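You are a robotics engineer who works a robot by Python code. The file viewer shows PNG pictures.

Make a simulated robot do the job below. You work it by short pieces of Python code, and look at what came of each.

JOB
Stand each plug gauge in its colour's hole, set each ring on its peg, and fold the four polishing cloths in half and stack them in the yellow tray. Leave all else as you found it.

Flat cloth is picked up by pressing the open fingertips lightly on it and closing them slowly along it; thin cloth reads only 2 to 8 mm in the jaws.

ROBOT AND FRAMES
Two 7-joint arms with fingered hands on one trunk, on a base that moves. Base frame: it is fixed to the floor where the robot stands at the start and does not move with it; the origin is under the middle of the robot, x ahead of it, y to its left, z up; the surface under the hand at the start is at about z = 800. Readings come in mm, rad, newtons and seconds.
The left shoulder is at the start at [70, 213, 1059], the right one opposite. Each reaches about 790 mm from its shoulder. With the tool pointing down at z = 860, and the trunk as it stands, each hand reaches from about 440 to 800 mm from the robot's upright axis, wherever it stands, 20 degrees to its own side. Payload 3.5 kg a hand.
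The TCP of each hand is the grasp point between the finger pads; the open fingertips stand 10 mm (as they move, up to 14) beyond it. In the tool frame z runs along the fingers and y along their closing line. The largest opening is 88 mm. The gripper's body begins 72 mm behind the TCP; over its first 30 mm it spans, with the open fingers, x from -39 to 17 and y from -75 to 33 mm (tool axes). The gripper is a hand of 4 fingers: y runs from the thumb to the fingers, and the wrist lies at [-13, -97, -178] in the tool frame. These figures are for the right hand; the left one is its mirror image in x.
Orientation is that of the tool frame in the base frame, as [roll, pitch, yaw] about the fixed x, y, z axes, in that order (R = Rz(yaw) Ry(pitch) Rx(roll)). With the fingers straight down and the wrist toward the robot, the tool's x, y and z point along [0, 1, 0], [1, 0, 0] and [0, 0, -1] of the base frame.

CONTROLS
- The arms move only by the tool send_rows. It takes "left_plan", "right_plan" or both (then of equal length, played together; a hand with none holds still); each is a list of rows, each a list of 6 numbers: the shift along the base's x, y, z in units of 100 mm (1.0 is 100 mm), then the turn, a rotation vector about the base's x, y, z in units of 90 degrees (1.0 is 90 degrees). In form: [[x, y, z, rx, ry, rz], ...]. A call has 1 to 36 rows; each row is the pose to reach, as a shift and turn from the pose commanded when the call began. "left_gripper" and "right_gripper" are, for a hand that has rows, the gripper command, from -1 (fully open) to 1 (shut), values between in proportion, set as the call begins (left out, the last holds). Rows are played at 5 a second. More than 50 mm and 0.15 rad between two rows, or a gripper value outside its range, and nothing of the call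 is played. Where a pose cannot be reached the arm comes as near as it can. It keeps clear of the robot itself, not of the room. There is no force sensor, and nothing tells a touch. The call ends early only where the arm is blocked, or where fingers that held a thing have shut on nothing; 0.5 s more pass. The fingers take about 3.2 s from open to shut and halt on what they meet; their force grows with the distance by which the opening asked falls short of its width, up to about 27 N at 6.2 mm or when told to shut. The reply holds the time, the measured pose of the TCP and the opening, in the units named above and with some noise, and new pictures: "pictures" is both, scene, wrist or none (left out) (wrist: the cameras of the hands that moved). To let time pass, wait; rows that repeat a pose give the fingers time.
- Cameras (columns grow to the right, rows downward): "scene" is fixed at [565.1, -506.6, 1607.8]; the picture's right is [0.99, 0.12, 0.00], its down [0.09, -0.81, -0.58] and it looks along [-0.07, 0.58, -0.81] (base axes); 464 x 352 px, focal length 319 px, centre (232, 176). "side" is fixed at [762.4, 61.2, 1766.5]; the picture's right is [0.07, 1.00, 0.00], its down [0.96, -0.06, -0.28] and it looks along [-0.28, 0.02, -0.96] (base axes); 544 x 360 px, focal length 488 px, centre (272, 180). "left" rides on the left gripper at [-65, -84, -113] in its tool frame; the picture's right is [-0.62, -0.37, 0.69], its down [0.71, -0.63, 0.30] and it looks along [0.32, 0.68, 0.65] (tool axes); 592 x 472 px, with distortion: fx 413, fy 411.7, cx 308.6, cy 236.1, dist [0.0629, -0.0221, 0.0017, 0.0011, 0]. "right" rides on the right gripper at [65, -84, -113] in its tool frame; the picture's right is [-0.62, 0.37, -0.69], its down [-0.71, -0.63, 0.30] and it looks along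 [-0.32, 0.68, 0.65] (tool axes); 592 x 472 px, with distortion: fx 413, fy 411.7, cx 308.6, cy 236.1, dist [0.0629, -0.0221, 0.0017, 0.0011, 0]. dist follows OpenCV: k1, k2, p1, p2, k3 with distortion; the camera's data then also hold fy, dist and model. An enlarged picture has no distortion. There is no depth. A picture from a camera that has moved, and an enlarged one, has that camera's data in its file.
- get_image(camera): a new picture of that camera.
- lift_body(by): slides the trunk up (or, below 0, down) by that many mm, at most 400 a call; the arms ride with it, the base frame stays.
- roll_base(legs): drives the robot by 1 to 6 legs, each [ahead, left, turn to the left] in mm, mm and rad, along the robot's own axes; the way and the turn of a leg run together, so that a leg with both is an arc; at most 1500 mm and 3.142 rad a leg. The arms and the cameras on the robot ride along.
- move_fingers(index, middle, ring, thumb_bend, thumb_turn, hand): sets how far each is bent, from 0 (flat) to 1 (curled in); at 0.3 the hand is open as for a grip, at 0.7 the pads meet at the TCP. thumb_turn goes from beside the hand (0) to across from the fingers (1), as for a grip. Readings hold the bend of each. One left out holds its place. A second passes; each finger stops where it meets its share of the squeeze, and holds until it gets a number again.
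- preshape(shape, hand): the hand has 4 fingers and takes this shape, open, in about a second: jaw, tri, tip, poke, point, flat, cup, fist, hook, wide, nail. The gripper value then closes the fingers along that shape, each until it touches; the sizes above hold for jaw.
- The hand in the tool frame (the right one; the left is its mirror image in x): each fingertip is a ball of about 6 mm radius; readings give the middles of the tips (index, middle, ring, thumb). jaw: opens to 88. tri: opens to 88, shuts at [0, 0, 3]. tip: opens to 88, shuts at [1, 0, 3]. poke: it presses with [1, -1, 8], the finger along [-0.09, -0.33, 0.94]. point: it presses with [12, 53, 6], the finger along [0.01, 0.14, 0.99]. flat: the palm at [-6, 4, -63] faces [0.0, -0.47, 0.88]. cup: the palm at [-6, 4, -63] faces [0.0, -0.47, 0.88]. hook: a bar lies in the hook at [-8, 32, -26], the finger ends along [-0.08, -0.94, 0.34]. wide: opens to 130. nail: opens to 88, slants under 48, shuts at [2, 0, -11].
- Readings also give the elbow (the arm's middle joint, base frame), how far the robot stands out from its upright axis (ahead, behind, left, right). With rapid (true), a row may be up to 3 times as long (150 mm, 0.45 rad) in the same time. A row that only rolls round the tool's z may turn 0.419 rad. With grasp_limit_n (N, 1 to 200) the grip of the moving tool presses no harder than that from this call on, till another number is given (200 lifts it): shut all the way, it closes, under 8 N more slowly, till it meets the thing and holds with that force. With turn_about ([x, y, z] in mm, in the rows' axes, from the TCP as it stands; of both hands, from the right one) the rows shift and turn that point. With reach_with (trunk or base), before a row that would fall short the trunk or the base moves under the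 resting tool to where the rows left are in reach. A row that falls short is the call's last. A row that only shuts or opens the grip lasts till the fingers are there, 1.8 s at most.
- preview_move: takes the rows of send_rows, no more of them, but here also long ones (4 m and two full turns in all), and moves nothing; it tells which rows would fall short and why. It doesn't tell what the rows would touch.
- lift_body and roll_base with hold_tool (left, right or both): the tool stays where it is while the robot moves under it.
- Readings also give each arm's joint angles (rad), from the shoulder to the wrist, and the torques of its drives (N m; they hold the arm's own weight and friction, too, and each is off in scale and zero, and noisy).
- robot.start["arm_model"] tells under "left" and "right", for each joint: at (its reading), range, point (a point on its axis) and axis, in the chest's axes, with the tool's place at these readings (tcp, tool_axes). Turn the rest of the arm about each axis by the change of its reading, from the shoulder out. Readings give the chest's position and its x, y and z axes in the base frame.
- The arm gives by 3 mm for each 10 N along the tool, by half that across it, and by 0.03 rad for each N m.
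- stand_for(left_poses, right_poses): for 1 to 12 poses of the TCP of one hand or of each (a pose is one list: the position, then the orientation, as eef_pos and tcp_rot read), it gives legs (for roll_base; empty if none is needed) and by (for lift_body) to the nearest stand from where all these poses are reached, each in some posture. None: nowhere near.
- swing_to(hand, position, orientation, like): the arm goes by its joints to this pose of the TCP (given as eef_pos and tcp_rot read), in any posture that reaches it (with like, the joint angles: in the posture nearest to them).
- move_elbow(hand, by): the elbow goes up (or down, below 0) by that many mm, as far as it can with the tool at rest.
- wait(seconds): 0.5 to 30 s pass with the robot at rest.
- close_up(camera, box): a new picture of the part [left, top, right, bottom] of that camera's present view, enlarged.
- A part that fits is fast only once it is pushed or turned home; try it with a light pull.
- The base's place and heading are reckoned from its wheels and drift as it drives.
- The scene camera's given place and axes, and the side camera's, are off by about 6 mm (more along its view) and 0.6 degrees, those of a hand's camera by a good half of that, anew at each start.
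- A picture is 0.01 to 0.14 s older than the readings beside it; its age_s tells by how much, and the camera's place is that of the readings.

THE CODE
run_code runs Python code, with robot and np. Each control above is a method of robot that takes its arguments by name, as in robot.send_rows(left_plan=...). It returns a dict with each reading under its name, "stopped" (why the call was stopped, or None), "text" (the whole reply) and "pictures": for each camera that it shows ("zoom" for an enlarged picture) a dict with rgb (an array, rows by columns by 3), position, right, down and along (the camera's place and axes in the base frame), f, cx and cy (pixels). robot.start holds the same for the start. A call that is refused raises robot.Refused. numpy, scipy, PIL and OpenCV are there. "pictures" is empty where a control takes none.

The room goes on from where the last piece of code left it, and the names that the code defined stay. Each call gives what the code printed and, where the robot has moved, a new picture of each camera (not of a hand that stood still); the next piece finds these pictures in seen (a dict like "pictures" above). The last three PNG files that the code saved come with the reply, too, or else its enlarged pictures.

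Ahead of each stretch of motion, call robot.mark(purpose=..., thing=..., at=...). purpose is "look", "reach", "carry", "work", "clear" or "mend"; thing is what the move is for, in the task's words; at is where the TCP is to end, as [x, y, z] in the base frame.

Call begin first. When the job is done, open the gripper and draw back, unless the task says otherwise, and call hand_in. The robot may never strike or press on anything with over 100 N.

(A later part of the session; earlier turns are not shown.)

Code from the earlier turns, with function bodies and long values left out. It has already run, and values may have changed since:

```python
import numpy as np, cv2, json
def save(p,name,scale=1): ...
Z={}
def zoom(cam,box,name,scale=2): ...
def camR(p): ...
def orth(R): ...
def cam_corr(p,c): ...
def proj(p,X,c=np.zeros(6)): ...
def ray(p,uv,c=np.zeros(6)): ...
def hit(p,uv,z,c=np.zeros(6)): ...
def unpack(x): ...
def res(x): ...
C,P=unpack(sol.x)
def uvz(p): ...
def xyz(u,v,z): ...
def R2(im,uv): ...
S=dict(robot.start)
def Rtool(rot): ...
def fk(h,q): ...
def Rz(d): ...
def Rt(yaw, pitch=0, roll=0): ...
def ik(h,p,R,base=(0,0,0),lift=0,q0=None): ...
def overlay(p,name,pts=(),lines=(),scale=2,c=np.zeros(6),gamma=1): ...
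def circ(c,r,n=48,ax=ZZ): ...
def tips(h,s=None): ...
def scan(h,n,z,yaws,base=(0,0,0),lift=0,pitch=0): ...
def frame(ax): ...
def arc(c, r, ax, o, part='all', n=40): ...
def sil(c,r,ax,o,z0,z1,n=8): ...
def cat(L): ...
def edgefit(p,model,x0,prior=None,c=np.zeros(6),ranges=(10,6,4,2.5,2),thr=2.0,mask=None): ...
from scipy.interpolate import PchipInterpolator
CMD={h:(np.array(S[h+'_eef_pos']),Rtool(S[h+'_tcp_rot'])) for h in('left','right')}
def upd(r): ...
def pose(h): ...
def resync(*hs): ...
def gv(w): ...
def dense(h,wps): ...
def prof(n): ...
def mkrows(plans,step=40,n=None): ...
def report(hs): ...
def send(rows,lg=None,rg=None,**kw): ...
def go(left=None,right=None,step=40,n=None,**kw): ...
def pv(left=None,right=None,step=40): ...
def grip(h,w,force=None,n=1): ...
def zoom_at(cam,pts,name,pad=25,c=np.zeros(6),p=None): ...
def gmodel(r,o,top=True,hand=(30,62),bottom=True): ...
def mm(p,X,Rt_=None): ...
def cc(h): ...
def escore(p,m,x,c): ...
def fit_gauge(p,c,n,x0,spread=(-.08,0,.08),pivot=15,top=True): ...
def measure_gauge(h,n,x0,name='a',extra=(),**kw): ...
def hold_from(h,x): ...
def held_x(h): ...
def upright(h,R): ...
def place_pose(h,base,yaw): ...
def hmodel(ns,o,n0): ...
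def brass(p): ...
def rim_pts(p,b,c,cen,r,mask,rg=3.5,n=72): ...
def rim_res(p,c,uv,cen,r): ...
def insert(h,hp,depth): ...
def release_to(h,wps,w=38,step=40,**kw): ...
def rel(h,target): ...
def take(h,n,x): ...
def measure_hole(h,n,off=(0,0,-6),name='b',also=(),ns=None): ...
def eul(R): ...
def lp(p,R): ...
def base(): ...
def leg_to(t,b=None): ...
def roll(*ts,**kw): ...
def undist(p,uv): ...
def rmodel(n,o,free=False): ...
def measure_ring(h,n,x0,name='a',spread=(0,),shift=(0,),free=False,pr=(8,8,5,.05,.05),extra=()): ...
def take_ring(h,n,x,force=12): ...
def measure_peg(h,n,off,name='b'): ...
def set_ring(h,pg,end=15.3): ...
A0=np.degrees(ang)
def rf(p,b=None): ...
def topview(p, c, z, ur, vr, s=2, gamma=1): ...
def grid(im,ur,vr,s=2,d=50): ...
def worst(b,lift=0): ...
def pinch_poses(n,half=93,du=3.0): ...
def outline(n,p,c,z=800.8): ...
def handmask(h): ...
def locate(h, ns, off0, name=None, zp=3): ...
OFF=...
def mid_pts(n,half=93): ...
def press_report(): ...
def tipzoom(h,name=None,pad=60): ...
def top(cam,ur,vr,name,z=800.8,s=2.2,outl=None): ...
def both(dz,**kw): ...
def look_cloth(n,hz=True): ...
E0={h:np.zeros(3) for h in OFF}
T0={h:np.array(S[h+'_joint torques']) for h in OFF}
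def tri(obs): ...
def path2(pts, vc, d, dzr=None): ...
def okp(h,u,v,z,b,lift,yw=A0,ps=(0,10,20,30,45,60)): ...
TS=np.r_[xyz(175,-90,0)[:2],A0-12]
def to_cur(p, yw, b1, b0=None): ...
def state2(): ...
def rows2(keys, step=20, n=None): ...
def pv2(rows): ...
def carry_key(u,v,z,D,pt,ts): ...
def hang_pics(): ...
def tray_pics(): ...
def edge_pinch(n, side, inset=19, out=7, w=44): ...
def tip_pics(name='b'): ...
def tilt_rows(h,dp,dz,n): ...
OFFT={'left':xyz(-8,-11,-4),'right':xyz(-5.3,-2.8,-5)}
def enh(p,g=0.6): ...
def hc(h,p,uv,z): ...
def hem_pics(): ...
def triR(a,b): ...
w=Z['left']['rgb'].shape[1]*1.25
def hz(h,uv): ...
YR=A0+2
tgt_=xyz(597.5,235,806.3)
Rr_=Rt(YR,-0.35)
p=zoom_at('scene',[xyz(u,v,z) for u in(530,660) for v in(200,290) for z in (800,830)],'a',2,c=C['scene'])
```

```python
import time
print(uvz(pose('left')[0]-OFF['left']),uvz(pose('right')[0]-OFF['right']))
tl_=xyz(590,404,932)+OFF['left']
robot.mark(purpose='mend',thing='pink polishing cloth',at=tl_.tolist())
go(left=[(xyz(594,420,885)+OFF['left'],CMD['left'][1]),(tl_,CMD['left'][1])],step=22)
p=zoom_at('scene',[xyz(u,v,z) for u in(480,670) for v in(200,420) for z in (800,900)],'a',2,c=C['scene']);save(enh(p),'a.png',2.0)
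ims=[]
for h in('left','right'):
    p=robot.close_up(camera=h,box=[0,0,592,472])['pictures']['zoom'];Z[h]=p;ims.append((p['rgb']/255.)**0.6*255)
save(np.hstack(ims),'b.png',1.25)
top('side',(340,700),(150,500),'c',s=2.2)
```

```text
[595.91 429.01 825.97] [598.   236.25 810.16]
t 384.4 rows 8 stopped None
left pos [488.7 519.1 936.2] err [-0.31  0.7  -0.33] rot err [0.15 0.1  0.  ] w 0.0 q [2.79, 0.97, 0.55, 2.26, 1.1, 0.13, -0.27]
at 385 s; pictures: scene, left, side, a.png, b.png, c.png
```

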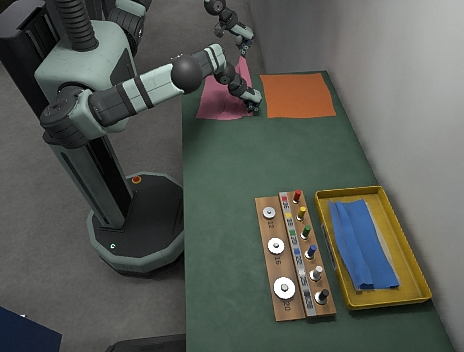

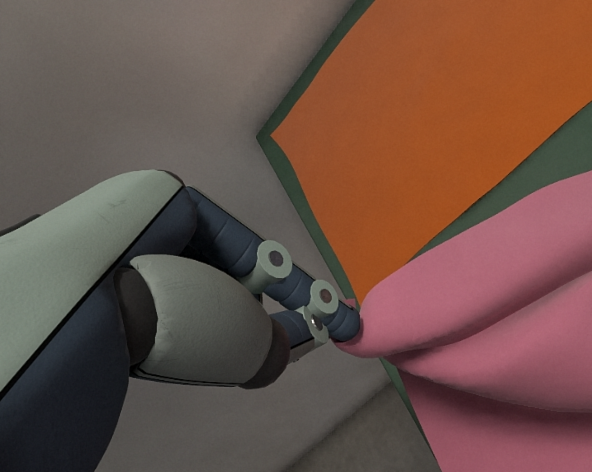

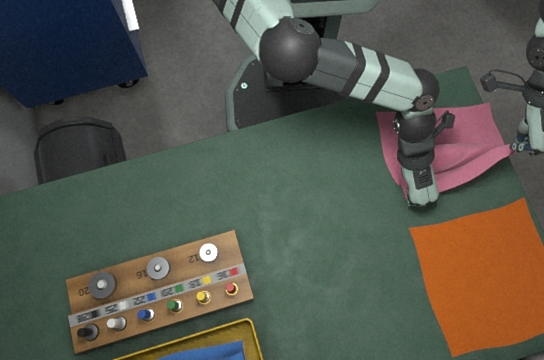

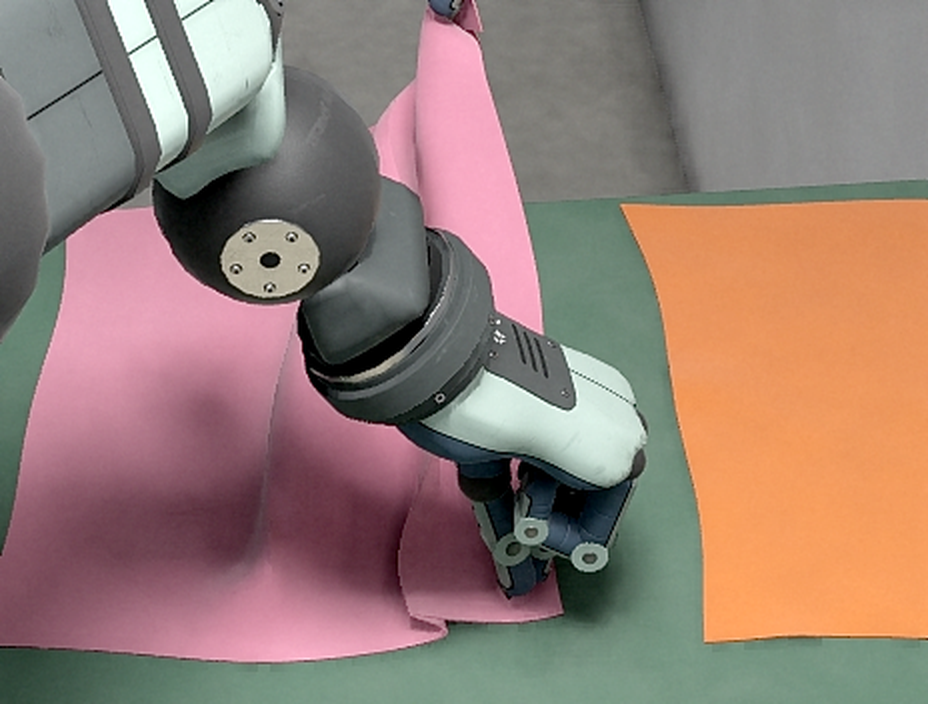

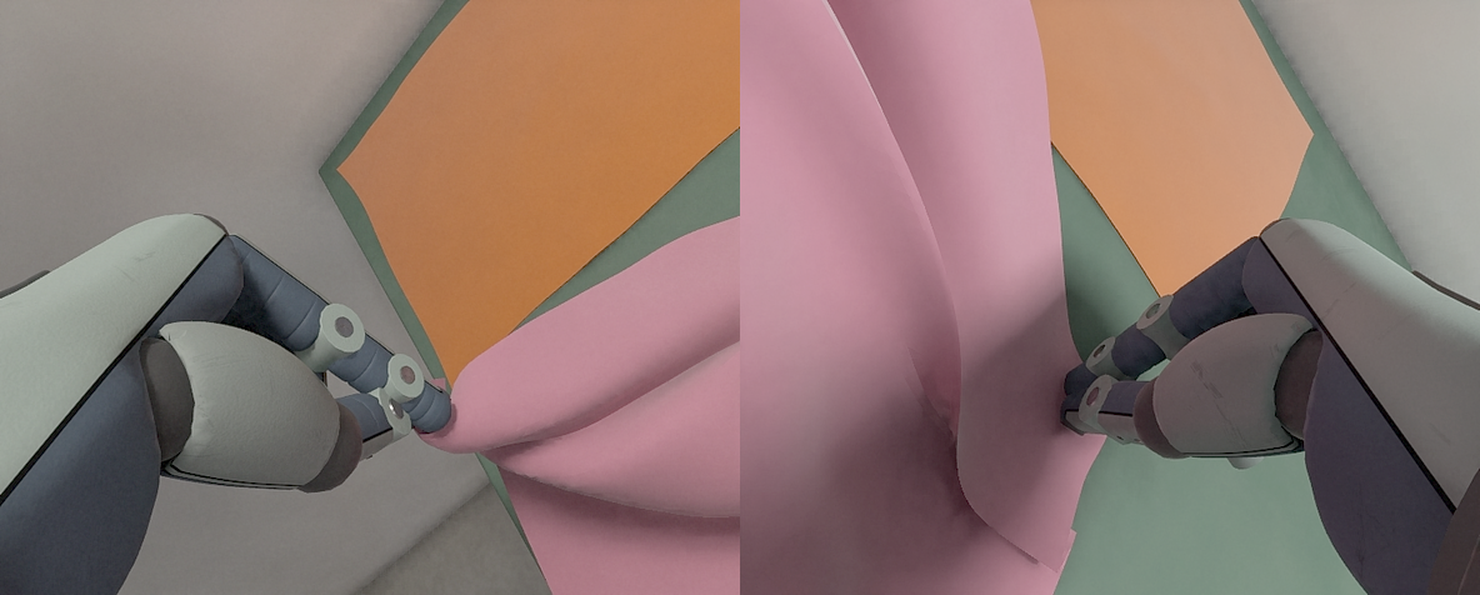

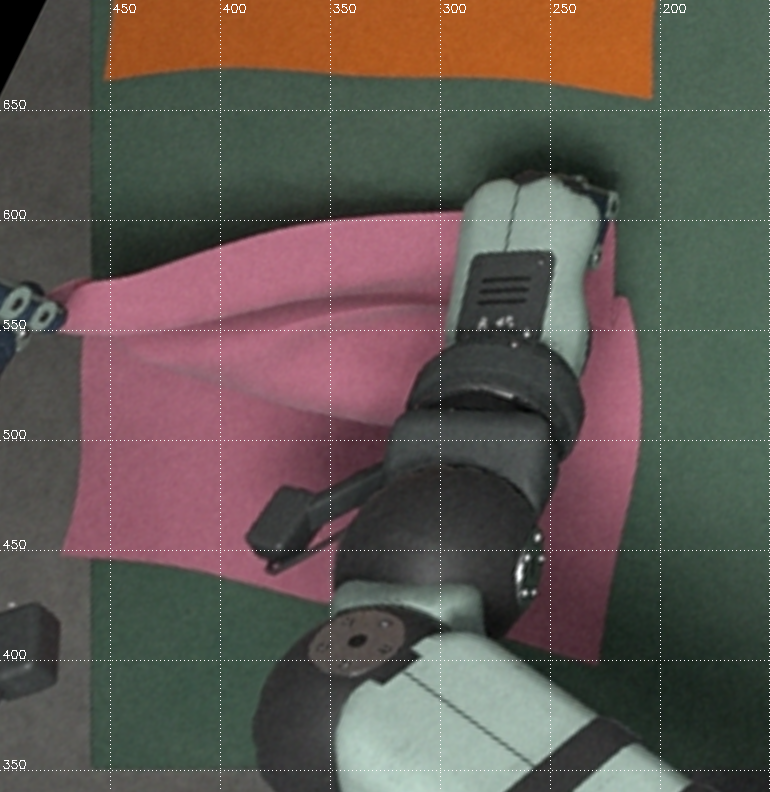

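```python
def onplane(h,px,u):
    o,d=ray(Z[h],(np.array(px,float)-[w if h=='right' else 0,0])/1.25,cc(h));o=uvz(o);d=uvz(d)
    return o+d*(u-o[0])/d[0]
for px in [(1080,360),(1070,325),(1064,280),(1060,230),(1055,170),(1048,100),(1040,40),(1030,0)]:
    print(px,[onplane('right',px,u).round(0).tolist() for u in(604,609,614)])
# side camera rays for the far edge
ps=robot.get_image(camera='side')['pictures']['side']
for (u,v) in [(604,290),(603,320),(600,350),(595,375),(589,400)]:
    o,d=ray(ps,proj(ps,np.array([xyz(u,v,800.8)]),C['side'])[0],C['side'])
    print((u,v),[uvz(o+d*(z-o[2])/d[2]).round(0).tolist() for z in (820,840,860,880)])
```

```text
(1080, 360) [[604.0, 245.0, 804.0], [609.0, 242.0, 797.0], [614.0, 239.0, 790.0]]
(1070, 325) [[604.0, 257.0, 811.0], [609.0, 255.0, 805.0], [614.0, 253.0, 799.0]]
(1064, 280) [[604.0, 270.0, 822.0], [609.0, 269.0, 817.0], [614.0, 267.0, 811.0]]
(1060, 230) [[604.0, 282.0, 833.0], [609.0, 281.0, 828.0], [614.0, 280.0, 823.0]]
(1055, 170) [[604.0, 294.0, 845.0], [609.0, 294.0, 840.0], [614.0, 294.0, 836.0]]
(1048, 100) [[604.0, 306.0, 855.0], [609.0, 306.0, 851.0], [614.0, 307.0, 847.0]]
(1040, 40) [[604.0, 315.0, 863.0], [609.0, 316.0, 859.0], [614.0, 317.0, 856.0]]
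(1030, 0) [[604.0, 321.0, 866.0], [609.0, 322.0, 863.0], [614.0, 323.0, 860.0]]
(604, 290) [[607.0, 282.0, 820.0], [610.0, 274.0, 840.0], [613.0, 265.0, 860.0], [616.0, 257.0, 880.0]]
(603, 320) [[606.0, 311.0, 820.0], [609.0, 302.0, 840.0], [612.0, 293.0, 860.0], [616.0, 285.0, 880.0]]
(600, 350) [[603.0, 341.0, 820.0], [606.0, 331.0, 840.0], [610.0, 322.0, 860.0], [613.0, 312.0, 880.0]]
(595, 375) [[598.0, 365.0, 820.0], [602.0, 355.0, 840.0], [605.0, 345.0, 860.0], [608.0, 335.0, 880.0]]
(589, 400) [[592.0, 390.0, 820.0], [596.0, 379.0, 840.0], [599.0, 369.0, 860.0], [603.0, 358.0, 880.0]]
at 385 s; pictures: none, as the robot has not moved
```

```python
resync('right')
RA=Rt(A0+0,-20)
tA=xyz(618,246,824)
robot.mark(purpose='mend',thing='pink polishing cloth',at=tA.tolist())
rws=mkrows({'right':[(xyz(600,236,822),CMD['right'][1]),(tA,RA)]},18)
print(robot.preview_move(right_plan=rws['right'].tolist())['text'][:400])
go(right=[(xyz(600,235,820),CMD['right'][1])],n=2)
go(right=[(tA,RA)],step=25,rg=24)
print(S['right_fingertips'],[uvz(t) for t in tips('right')])
def rpics():
    p=zoom_at('scene',[xyz(u,v,z) for u in(540,670) for v in(205,300) for z in (800,850)],'a',2,c=C['scene']);save(enh(p),'a.png',1.8)
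    ims=[]
    for h in('left','right'):
        p=robot.close_up(camera=h,box=[0,0,592,472] if h=='left' else [95,170,415,470])['pictures']['zoom'];Z[h]=p;ims.append((p['rgb']/255.)**0.6*255)
    H_=min(i.shape[0] for i in ims);save(np.hstack([i[:H_] for i in ims]),'b.png',1.25)
rpics()
```

```text
right hand would fall short: row 7, 8, 9 (row 7: joint 2 at its end (1 is at the shoulder); short by 5.0 mm and 0.07 rad; no clear posture reaches the last pose from here; it does with the base 71.0 mm ahead and 71.0 to the left; it does with the tool turned by [0.244, 0.052, -0.087] rad about the base axes; with reach_with the robot looks for a place from which the rows are in reach)
right finger
t 386.1 rows 2 stopped None
right pos [532.8 362.1 817.8] err [ 0.28 -0.74 -2.2 ] rot err [-0.11 -0.03 -0.  ] w 0.0 q [1.91, -0.31, 1.16, 1.35, 1.03, 0.19, -0.13]
t 387.9 rows 7 stopped None
right pos [542.  370.9 820.7] err [-5.61 -6.67 -3.3 ] rot err [ 1.47 -6.75  0.66] w 25.6 q [1.63, -0.4, 1.6, 0.78, 1.36, 0.31, -0.65]
[[0.7, 16.6, 3.0], [-7.3, -2.9, -40.6], [-20.9, -6.2, -46.5], [-0.1, -19.9, 2.2]] [array([626.52, 241.61, 814.01]), array([617.5 , 233.6 , 860.92]), array([615.78, 219.99, 867.44]), array([591.16, 240.42, 823.07])]
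at 388 s; pictures: scene, right, side, a.png, b.png
```

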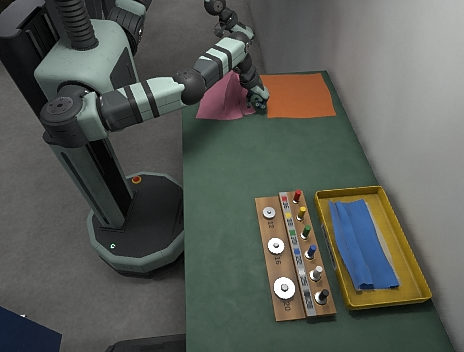

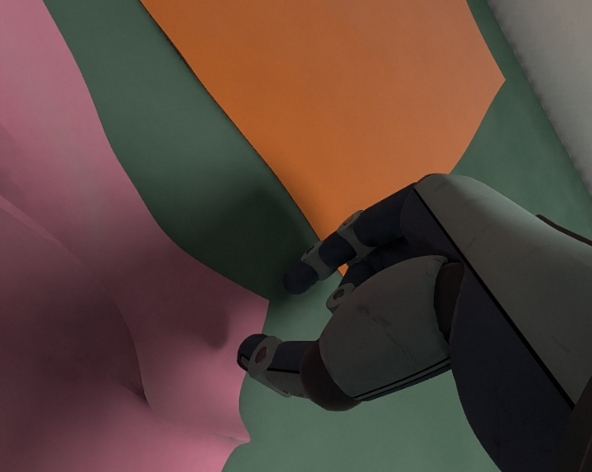

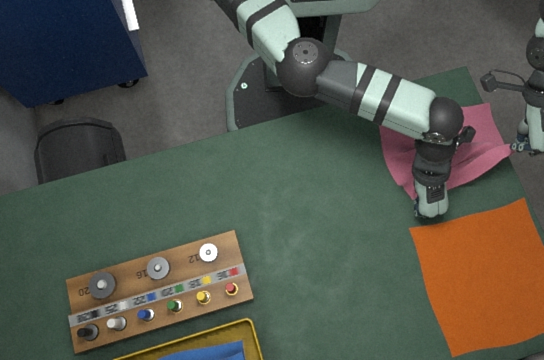

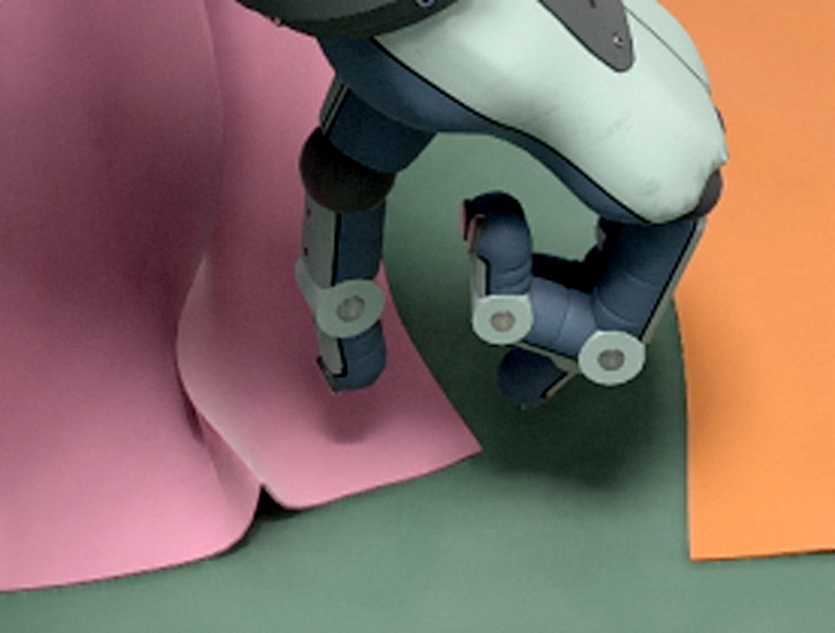

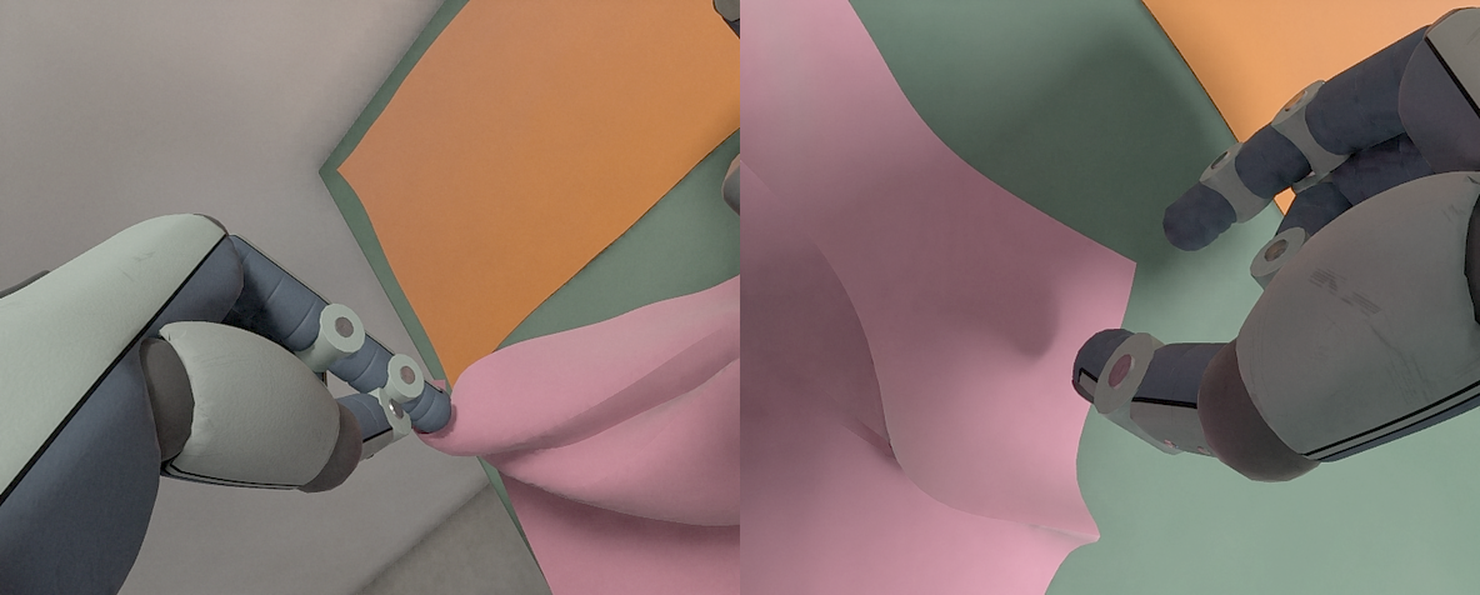

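```python
resync('right')
def curve3(scpx,scs,hpx,h='right',off=None,name='a'):
    off=OFF[h] if off is None else off
    sp=np.array(scpx,float)/scs;t=np.linspace(0,1,200);sp=PchipInterpolator(np.linspace(0,1,len(sp)),sp)(t)
    for px in hpx:
        o,d=ray(Z[h],(np.array(px,float)-[w if h=='right' else 0,0])/1.25,cc(h));o=o-off;d/=np.linalg.norm(d);best=None
        for q in sp:
            o2,d2=ray(Z[name],q,C['scene']);d2/=np.linalg.norm(d2)
            A=np.c_[d,-d2];s=np.linalg.lstsq(A,o2-o,rcond=None)[0];e=np.linalg.norm(o+d*s[0]-o2-d2*s[1])
            if best is None or e<best[0]:best=(e,o+d*s[0])
        print(px,'told',uvz(best[1]+off).round(1),'miss %.1f'%best[0])
o,d=ray(Z['right'],(np.array([1136,264.])-[w,0])/1.25,cc('right'))
X,e=tri([(Z['right'],(np.array([1136,264.])-[w,0])/1.25,cc('right')),(Z['a'],np.array([481,451])/1.8,C['scene'])]);print('corner',uvz(X),e,hz('right',(1136,264)))
# index tip as reference
X,e=tri([(Z['right'],(np.array([1188,224.])-[w,0])/1.25,cc('right')),(Z['a'],np.array([522,378])/1.8,C['scene'])]);print('index',uvz(X),e)
X,e=tri([(Z['right'],(np.array([1099,538.])-[w,0])/1.25,cc('right')),(Z['a'],np.array([263,484])/1.8,C['scene'])]);print('ridge',uvz(X),e)
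curve3([(481,451),(450,408),(420,362),(398,320),(386,280),(384,240),(395,200)],1.8,[(1136,264),(1080,236),(1020,203),(960,160),(915,112),(885,60),(850,0)])
for px in [(1136,264),(1080,236),(1020,203),(960,160),(915,112),(885,60),(850,0)]:print(hz('right',px))
```

```text
corner [617.9  239.86 799.89] [0.5, 0.5] [619.39 237.8  795.  ]
index [625.51 242.84 815.79] [0.6, 0.6]
ridge [570.56 219.5  814.24] [0.4, 0.4]
(1136, 264) told [618.4 238.8 797.3] miss 0.0
(1080, 236) told [600.4 264.4 831.9] miss 0.0
(1020, 203) told [609.3 267.2 798. ] miss 0.0
(960, 160) told [605.2 282.5 802.8] miss 0.0
(915, 112) told [616.8 292.  770.4] miss 0.0
(885, 60) told [608.5 304.7 802.8] miss 0.0
(850, 0) told [613.6 316.6 797.9] miss 1.9
[619.39 237.8  795.  ]
[614.63 252.   795.  ]
[610.36 266.49 795.  ]
[607.84 281.27 795.  ]
[608.26 293.84 795.  ]
[611.31 304.64 795.  ]
[614.67 316.83 795.  ]
at 388 s; pictures: none, as the robot has not moved
```

```python
YR=A0+18;Rr_=Rt(YR,-0.6)
tA=xyz(593,249,818);tB=xyz(593,249,803.2)
robot.mark(purpose='mend',thing='pink polishing cloth',at=tB.tolist())
rws=mkrows({'right':[(xyz(598,247,824),Rr_),(tA,Rr_),(tB,Rr_)]},18)
txt=robot.preview_move(right_plan=rws['right'].tolist())['text'];print(txt[:200])
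if 'fall short' not in txt[:60]:
    go(right=[(xyz(597,248,824),Rr_),(tA,Rr_)],step=22,rg=32)
    T0['right']=np.array(S['right_joint torques']);E0['right']=pose('right')[0]-CMD['right'][0]
    print(S['right_fingertips'],[uvz(t) for t in tips('right')])
    rpics()
    for px in [(1136,264)]:print(hz('right',px))
```

```text
every row is in reach
right fingertips at the last pose, as now bent (base frame): [[537.0, 384.0, 800.0], [524.0, 367.0, 843.0], [529.0, 354.0, 850.0], [506.0, 365.0, 801.0]]
t 389.8 rows 8 stopped None
right pos [522.6 374.7 818.2] err [ 0.03 -0.23  0.2 ] rot err [-0.12  0.2   0.01] w 33.9 q [1.59, -0.16, 1.56, 1.35, 1.17, 0.49, -0.7]
[[0.2, 22.7, 2.4], [-7.3, -2.9, -40.6], [-20.9, -6.2, -46.5], [-0.1, -22.5, 1.6]] [array([614.47, 255.97, 815.47]), array([593.04, 241.12, 858.84]), array([594.19, 227.19, 864.79]), array([571.59, 241.71, 816.93])]
[606.72 250.19 795.  ]
at 390 s; pictures: scene, right, side, a.png, b.png
```

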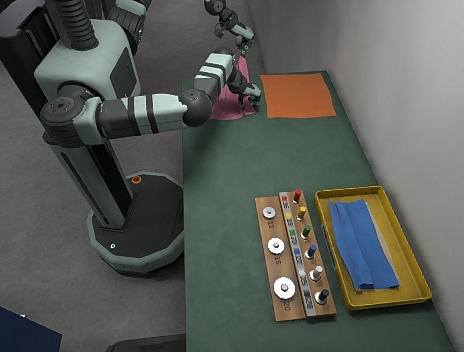

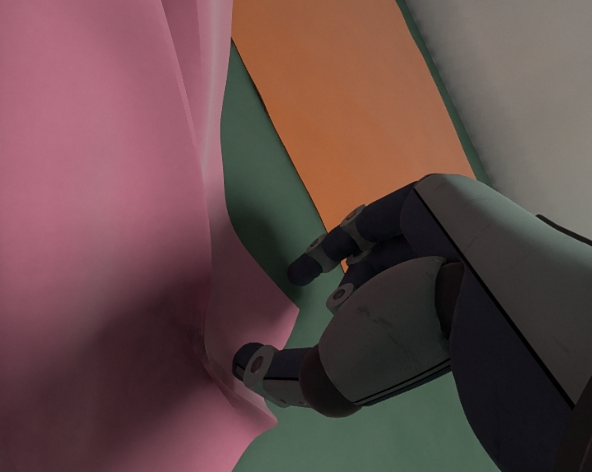

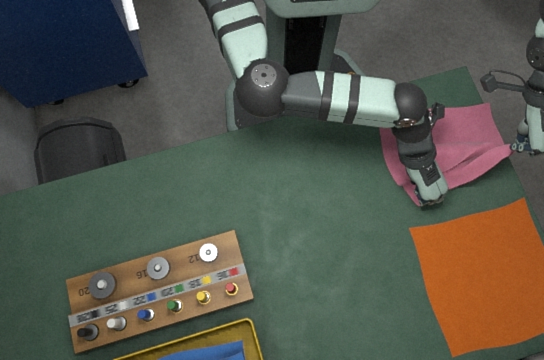

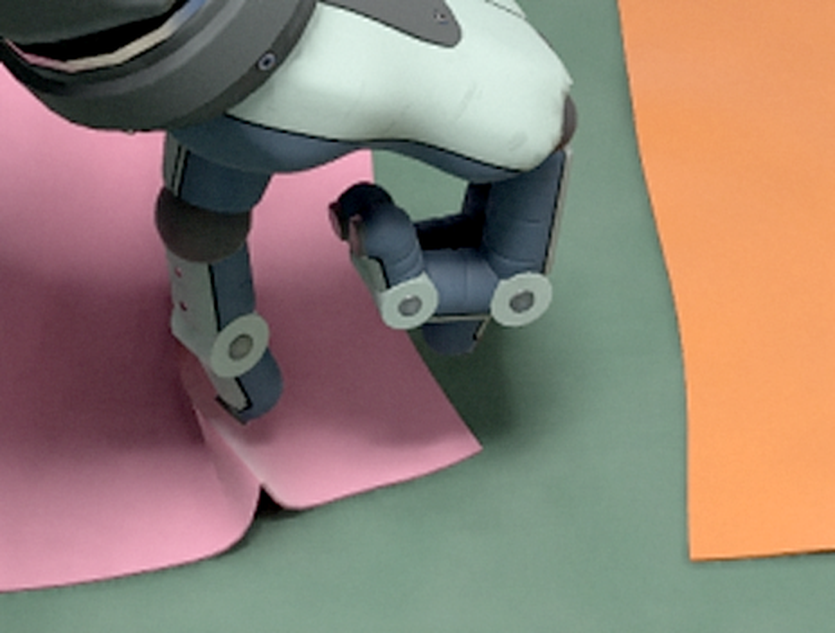

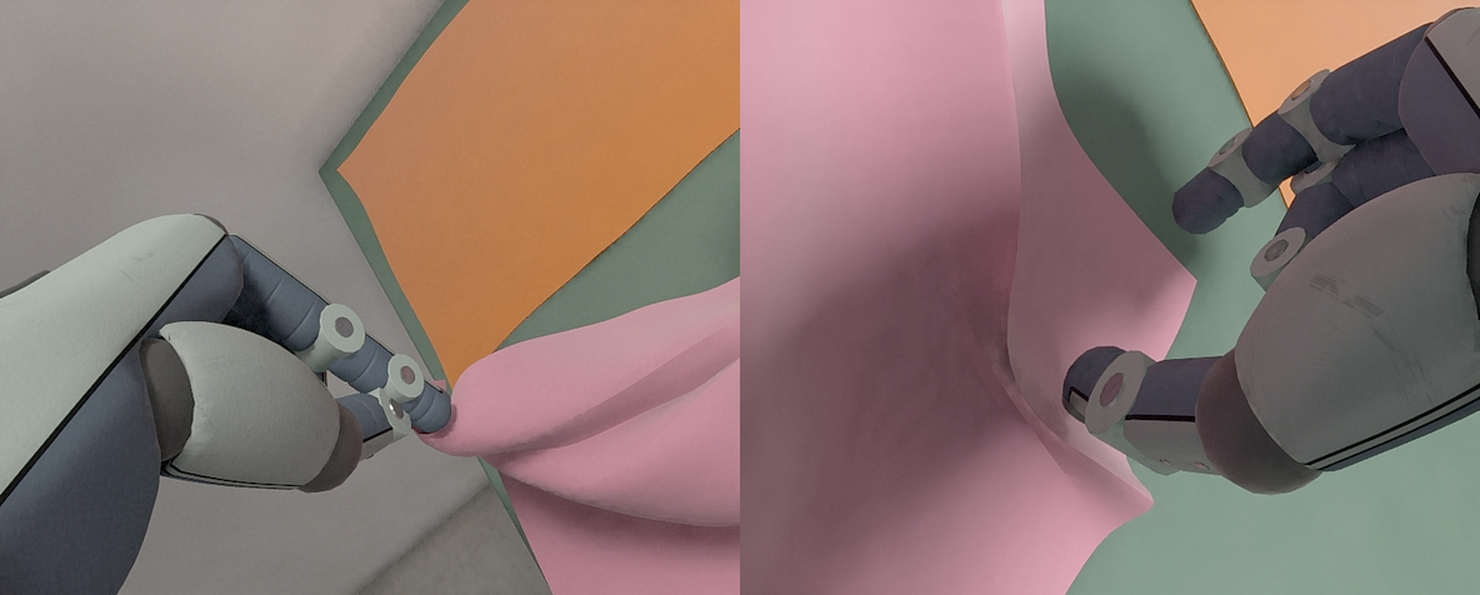

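```python
print('corner',hz('right',(1197,281)),hz('right',(1140,222)),hz('right',(1085,160)))
Rr_=Rt(YR,0.0);tB=xyz(591.5,248.5,803.2)
robot.mark(purpose='mend',thing='pink polishing cloth',at=tB.tolist())
go(right=[(xyz(591.5,248.5,812),Rr_),(tB,Rr_)],n=5)
print('rise',pose('right')[0]-CMD['right'][0]-E0['right'],np.array(S['right_joint torques'])-T0['right'],S['right_fingertips'],[uvz(t) for t in tips('right')])
rpics()
```

```text
corner [620.05 237.87 795.  ] [613.58 257.24 795.  ] [608.44 275.65 795.  ]
t 391.3 rows 5 stopped None
right pos [520.3 373.8 806.6] err [-0.92 -0.3   3.4 ] rot err [0.05 0.47 0.01] w 29.6 q [1.57, -0.15, 1.53, 1.36, 1.13, 0.51, -0.7]
rise [-0.95 -0.08  3.2 ] [-2.12  0.17 -1.86 -0.5   0.04  0.15 -0.05] [[1.5, 14.7, 1.5], [-6.9, -3.7, -41.9], [-20.8, -5.4, -48.1], [0.1, -21.1, 2.2]] [array([604.04, 254.39, 805.01]), array([589.48, 240.59, 848.49]), array([592.21, 226.83, 854.63]), array([570.42, 241.99, 804.54])]
at 391 s; pictures: scene, right, side, a.png, b.png
```

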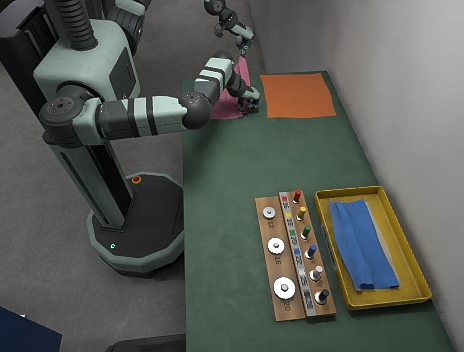

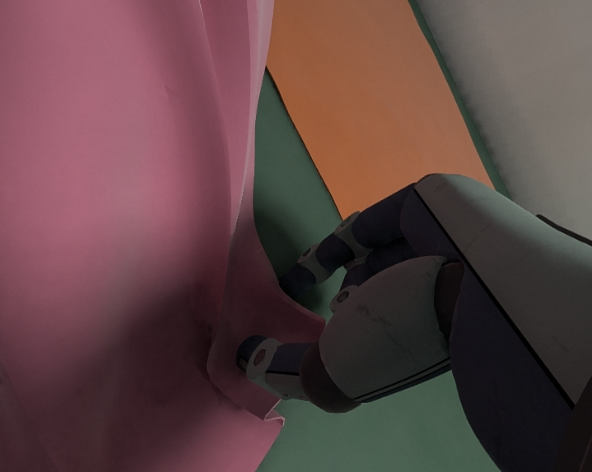

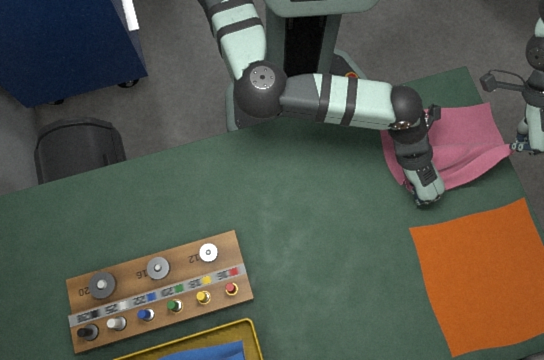

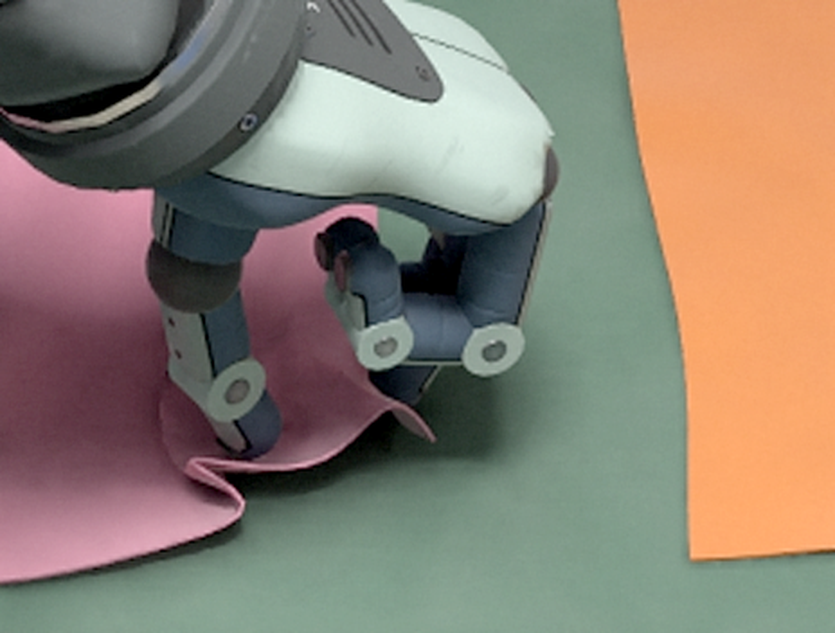

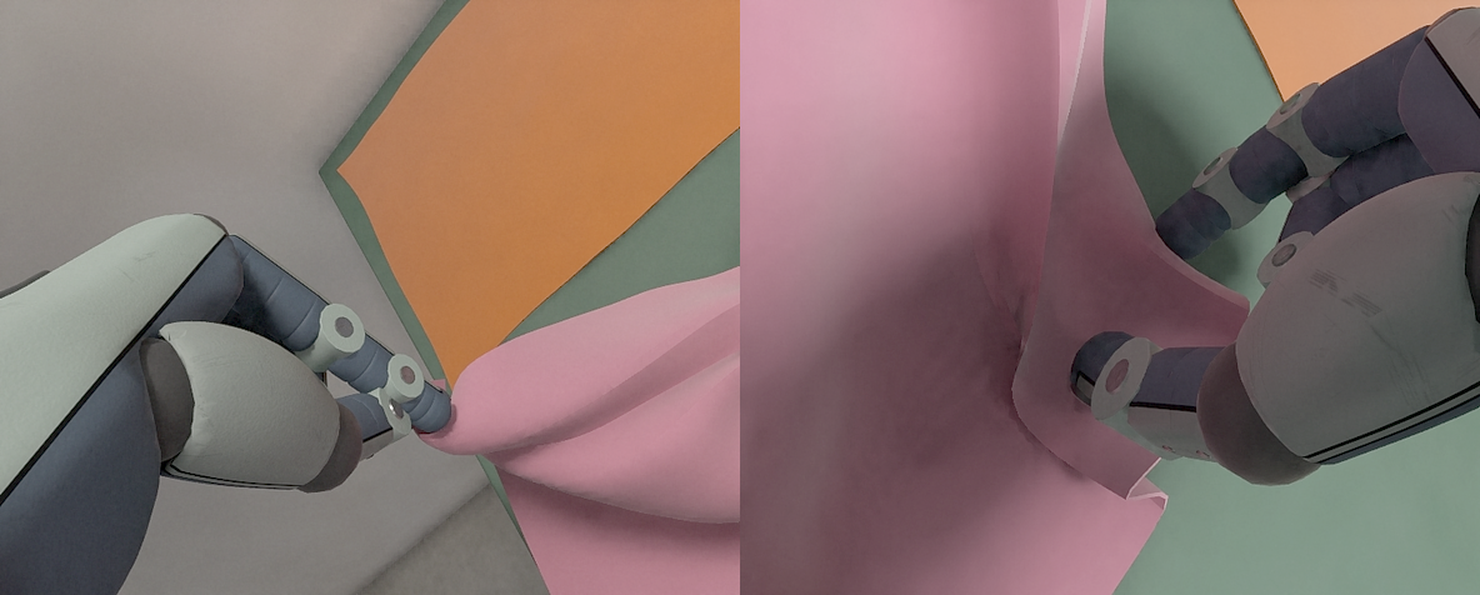

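```python
robot.mark(purpose='mend',thing='pink polishing cloth',at=CMD['right'][0].tolist())
send({'right':np.zeros((6,6))},rg=0)
print('rise',pose('right')[0]-CMD['right'][0]-E0['right'],S['right_fingertips'],[uvz(t) for t in tips('right')])
rpics()
```

```text
t 393.2 rows 6 stopped None
right pos [520.6 374.4 806.1] err [-0.62  0.3   2.9 ] rot err [0.14 0.32 0.01] w 11.7 q [1.57, -0.15, 1.53, 1.36, 1.13, 0.51, -0.7]
rise [-0.65  0.52  2.7 ] [[2.7, 5.6, 1.3], [-7.1, -2.0, -49.7], [-20.7, -3.4, -54.9], [-0.1, -8.7, 1.3]] [array([595.44, 253.23, 804.79]), array([591.5 , 241.38, 855.77]), array([594.4 , 227.99, 860.91]), array([582.71, 246.15, 804.83])]
at 393 s; pictures: scene, right, side, a.png, b.png
```

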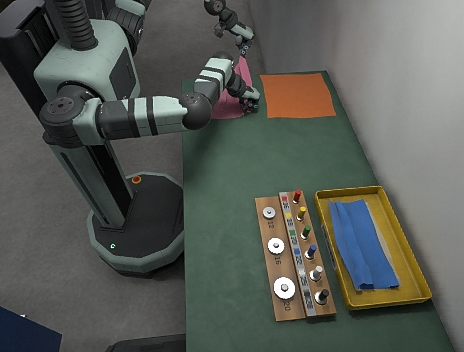

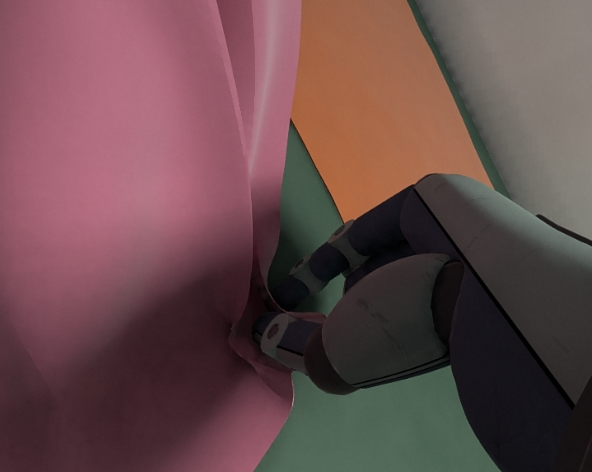

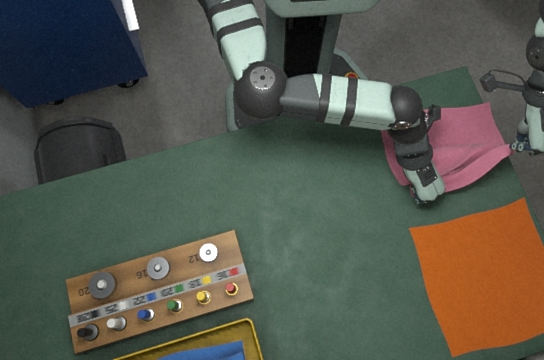

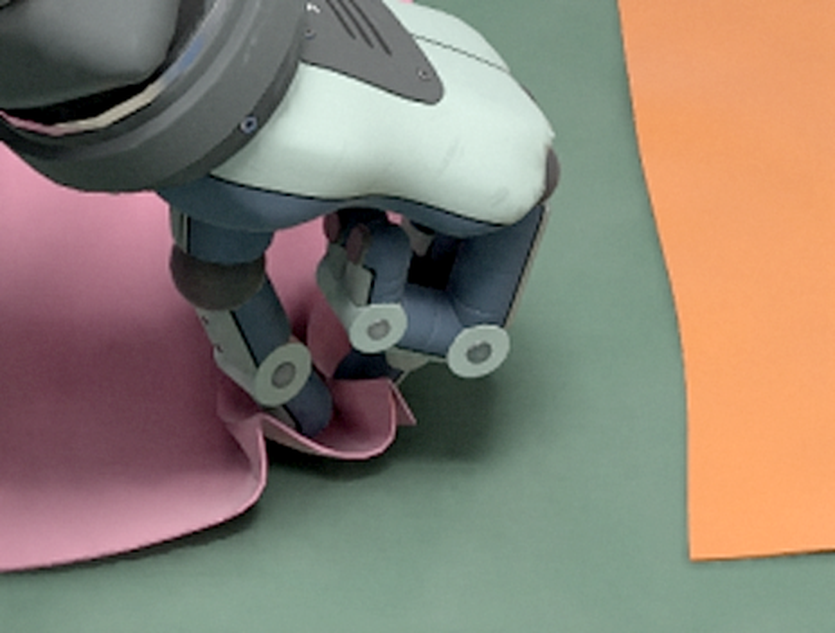

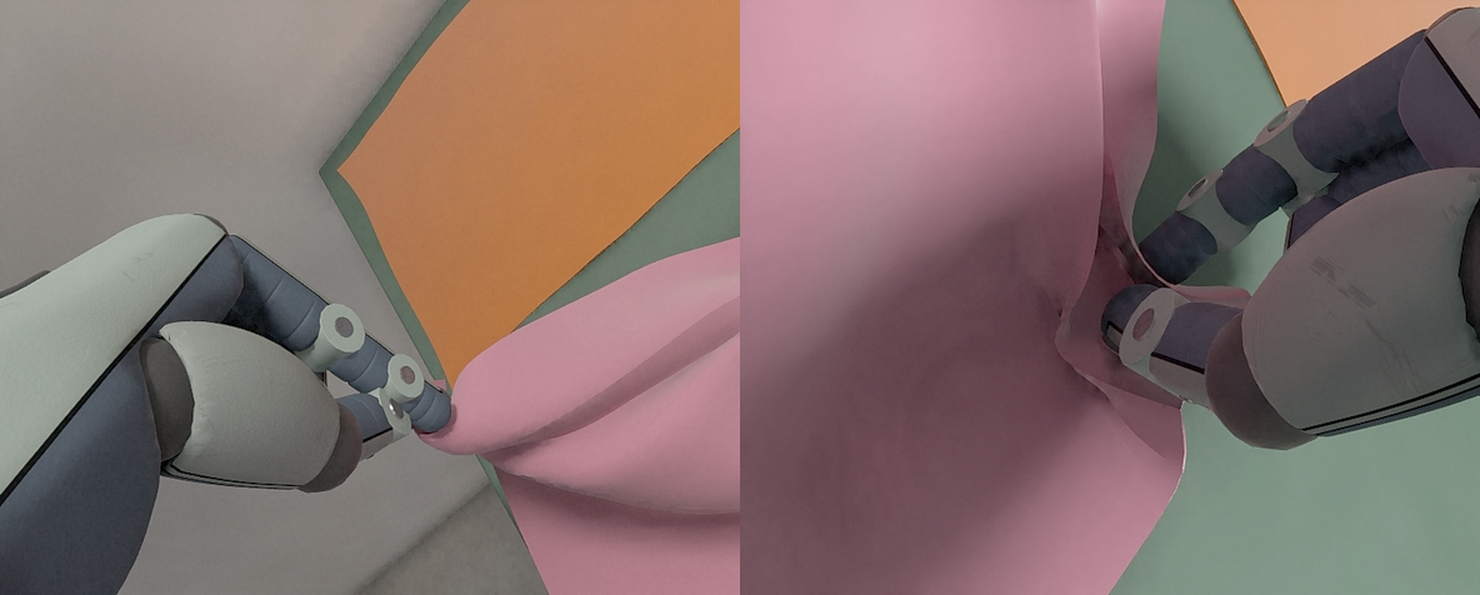

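```python
p0_,R0_=CMD['right']
t_=xyz(590,232,855)
robot.mark(purpose='carry',thing='pink polishing cloth',at=t_.tolist())
rws=mkrows({'right':[(xyz(591,247,822),Rt(A0+15,0)),(t_,Rt(A0+4,0))]},14)['right']
rws=np.vstack([[0,0,0.015,0,0,0],[0,0,0.03,0,0,0],[0,0,0.045,0,0,0],rws[rws[:,2]>0.07]])
send({'right':rws})
print(S['right_fingertips'],[uvz(t) for t in tips('right')])
p=zoom_at('scene',[xyz(u,v,z) for u in(500,660) for v in(205,300) for z in (800,880)],'a',2,c=C['scene']);save(enh(p),'a.png',1.8)
tip_pics()
```

```text
t 395.6 rows 10 stopped None
right pos [523.5 358.  855. ] err [0.06 0.32 0.  ] rot err [0.05 0.23 0.21] w 6.4 q [1.79, -0.21, 1.47, 1.39, 1.29, 0.38, -0.28]
[[2.0, 6.0, 2.0], [-7.1, -2.0, -49.7], [-20.7, -3.4, -54.9], [0.6, -5.7, 1.8]] [array([595.96, 234.73, 852.98]), array([588.84, 224.98, 904.69]), array([588.46, 211.31, 909.87]), array([584.4 , 232.48, 853.22])]
at 397 s; pictures: scene, right, side, a.png, b.png
```

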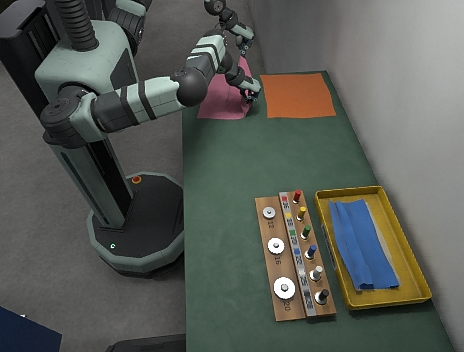

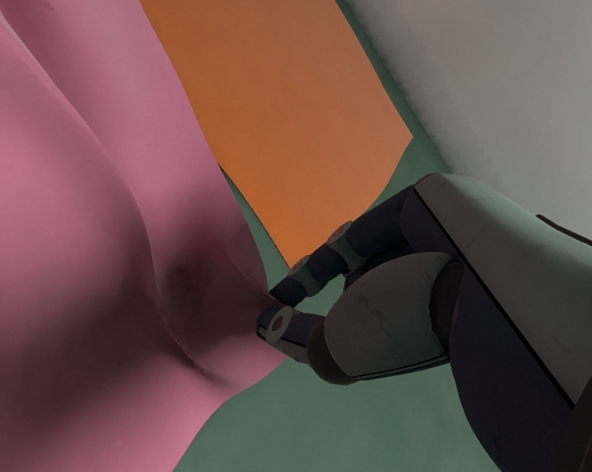

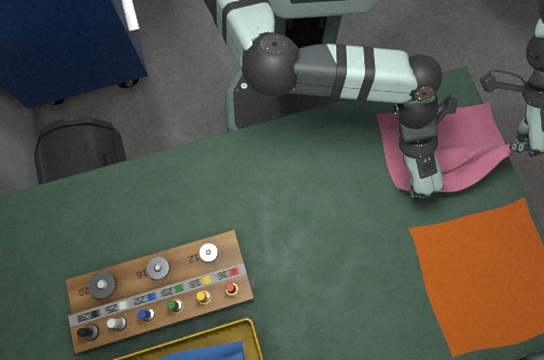

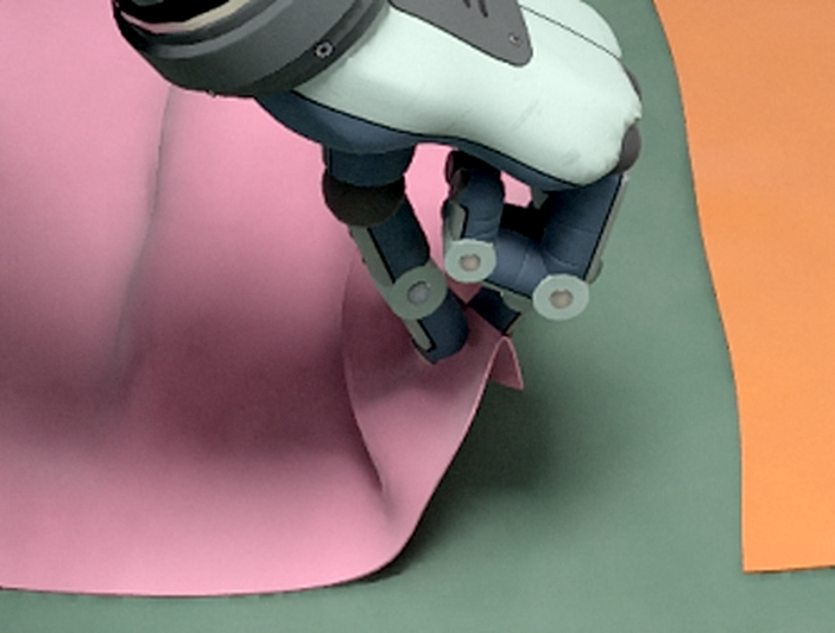

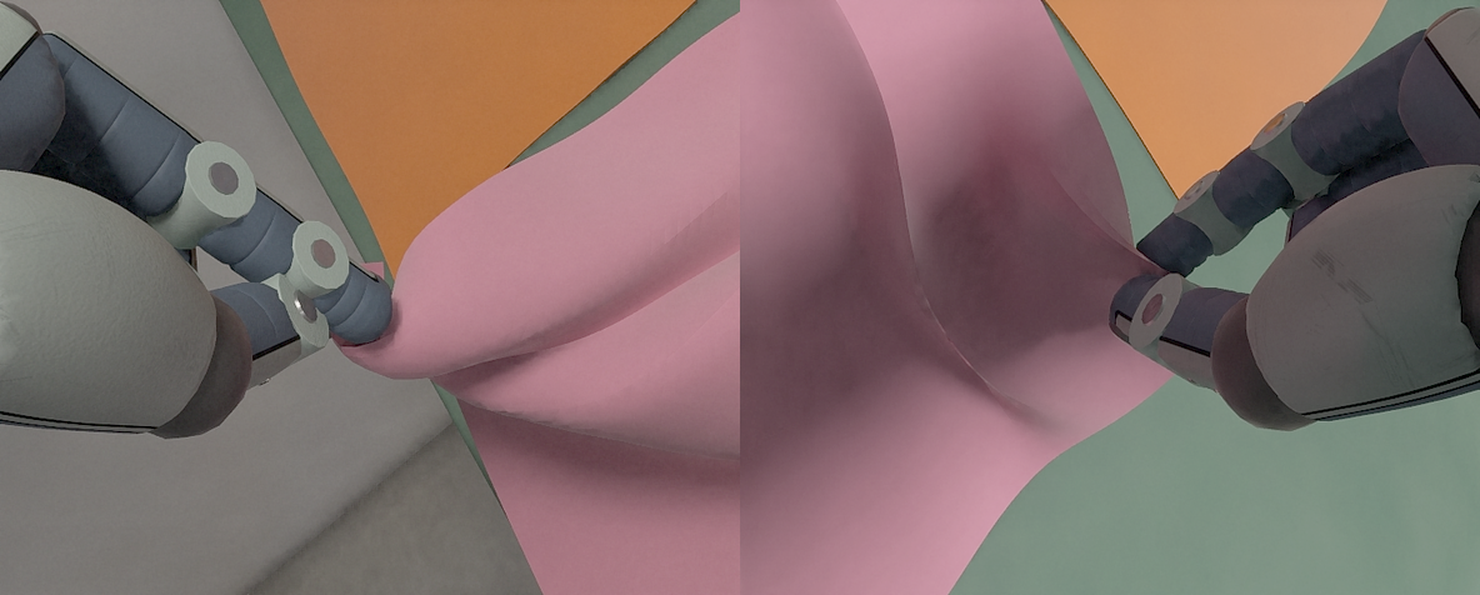

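```python
print(state2())
rws=rows2([(585,320,985,203,0,0,10),(575,318,1105,206,0,5,0)],step=32)
txt=robot.preview_move(left_plan=rws['left'].tolist(),right_plan=rws['right'].tolist())['text'];print(txt[:300])
if 'fall short' not in txt:
    robot.mark(purpose='carry',thing='pink polishing cloth',at=xyz(575,318,1105).tolist())
    send(rws);hang_pics()
    ims=[]
    for h in('left','right'):
        p=robot.close_up(camera=h,box=[0,0,592,472])['pictures']['zoom'];Z[h]=p;ims.append((p['rgb']/255.)**0.6*255)
    save(np.hstack(ims),'c.png',1.25)
```

```text
[590.03 318.82 894.68 170.36   0.02]
left hand would fall short: row 8, 9 (row 8: joint 1, 5 at its end (1 is at the shoulder); short by 10.0 mm and 0.017 rad; another posture of the arm reaches the last pose; with reach_with the robot looks for a place from which the rows are in reach)
left fingertips at the last pose, as now bent (ba
at 399 s; pictures: scene, side
```

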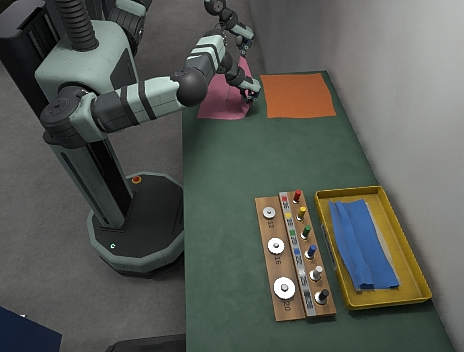

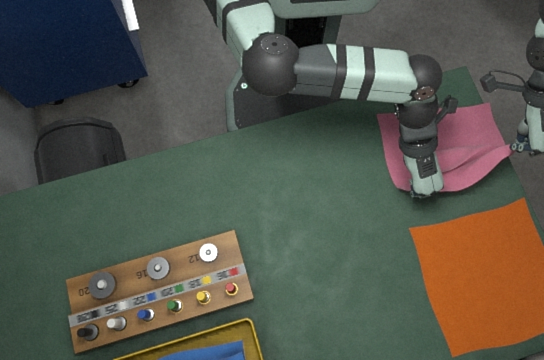

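```python
print(TS,base(),OFFT,OFF)
ck=carry_key(850,-299,1115,206,25,TS);print(ck)
for keys in ([(592,310,960,200,0,3,20),(610,270,1060,205,0,10,0),(680,150,1112,206,0,18,0),ck],):
    rws=rows2(keys,step=38);pv2(rws)
```

```text
[190.66 -48.72   0.88] [ 41.5  206.    -0.11] {'left': array([ -5.35, -12.51,  -4.  ]), 'right': array([-4.54, -3.91, -5.  ])} {'right': array([ 0.31, -1.61, -2.36]), 'left': array([ 3.92, -6.96,  4.53])}
(np.float64(757.6454715750441), np.float64(-29.125694394301615), 1115, 206, np.float64(-0.9950909712400478), 25)
17 ['every row is in reach', 'left fingertips at the last pose, as now bent (base frame): [[723.0, 229.0, 1116.0], [704.0, 237.0, 1162.0], [698.0, 251.0, 1167.0], [728.0, 239.0, 1119.0]]', 'right fingertips at the last pose, as now bent (base frame): [[772.0, 41.0, 1113.0], [746.0, 26.0, 1156.0], [745.0, 12.0, 1161.0], [762.0, 36.0, 1109.0]]']
at 402 s; pictures: scene, side
```

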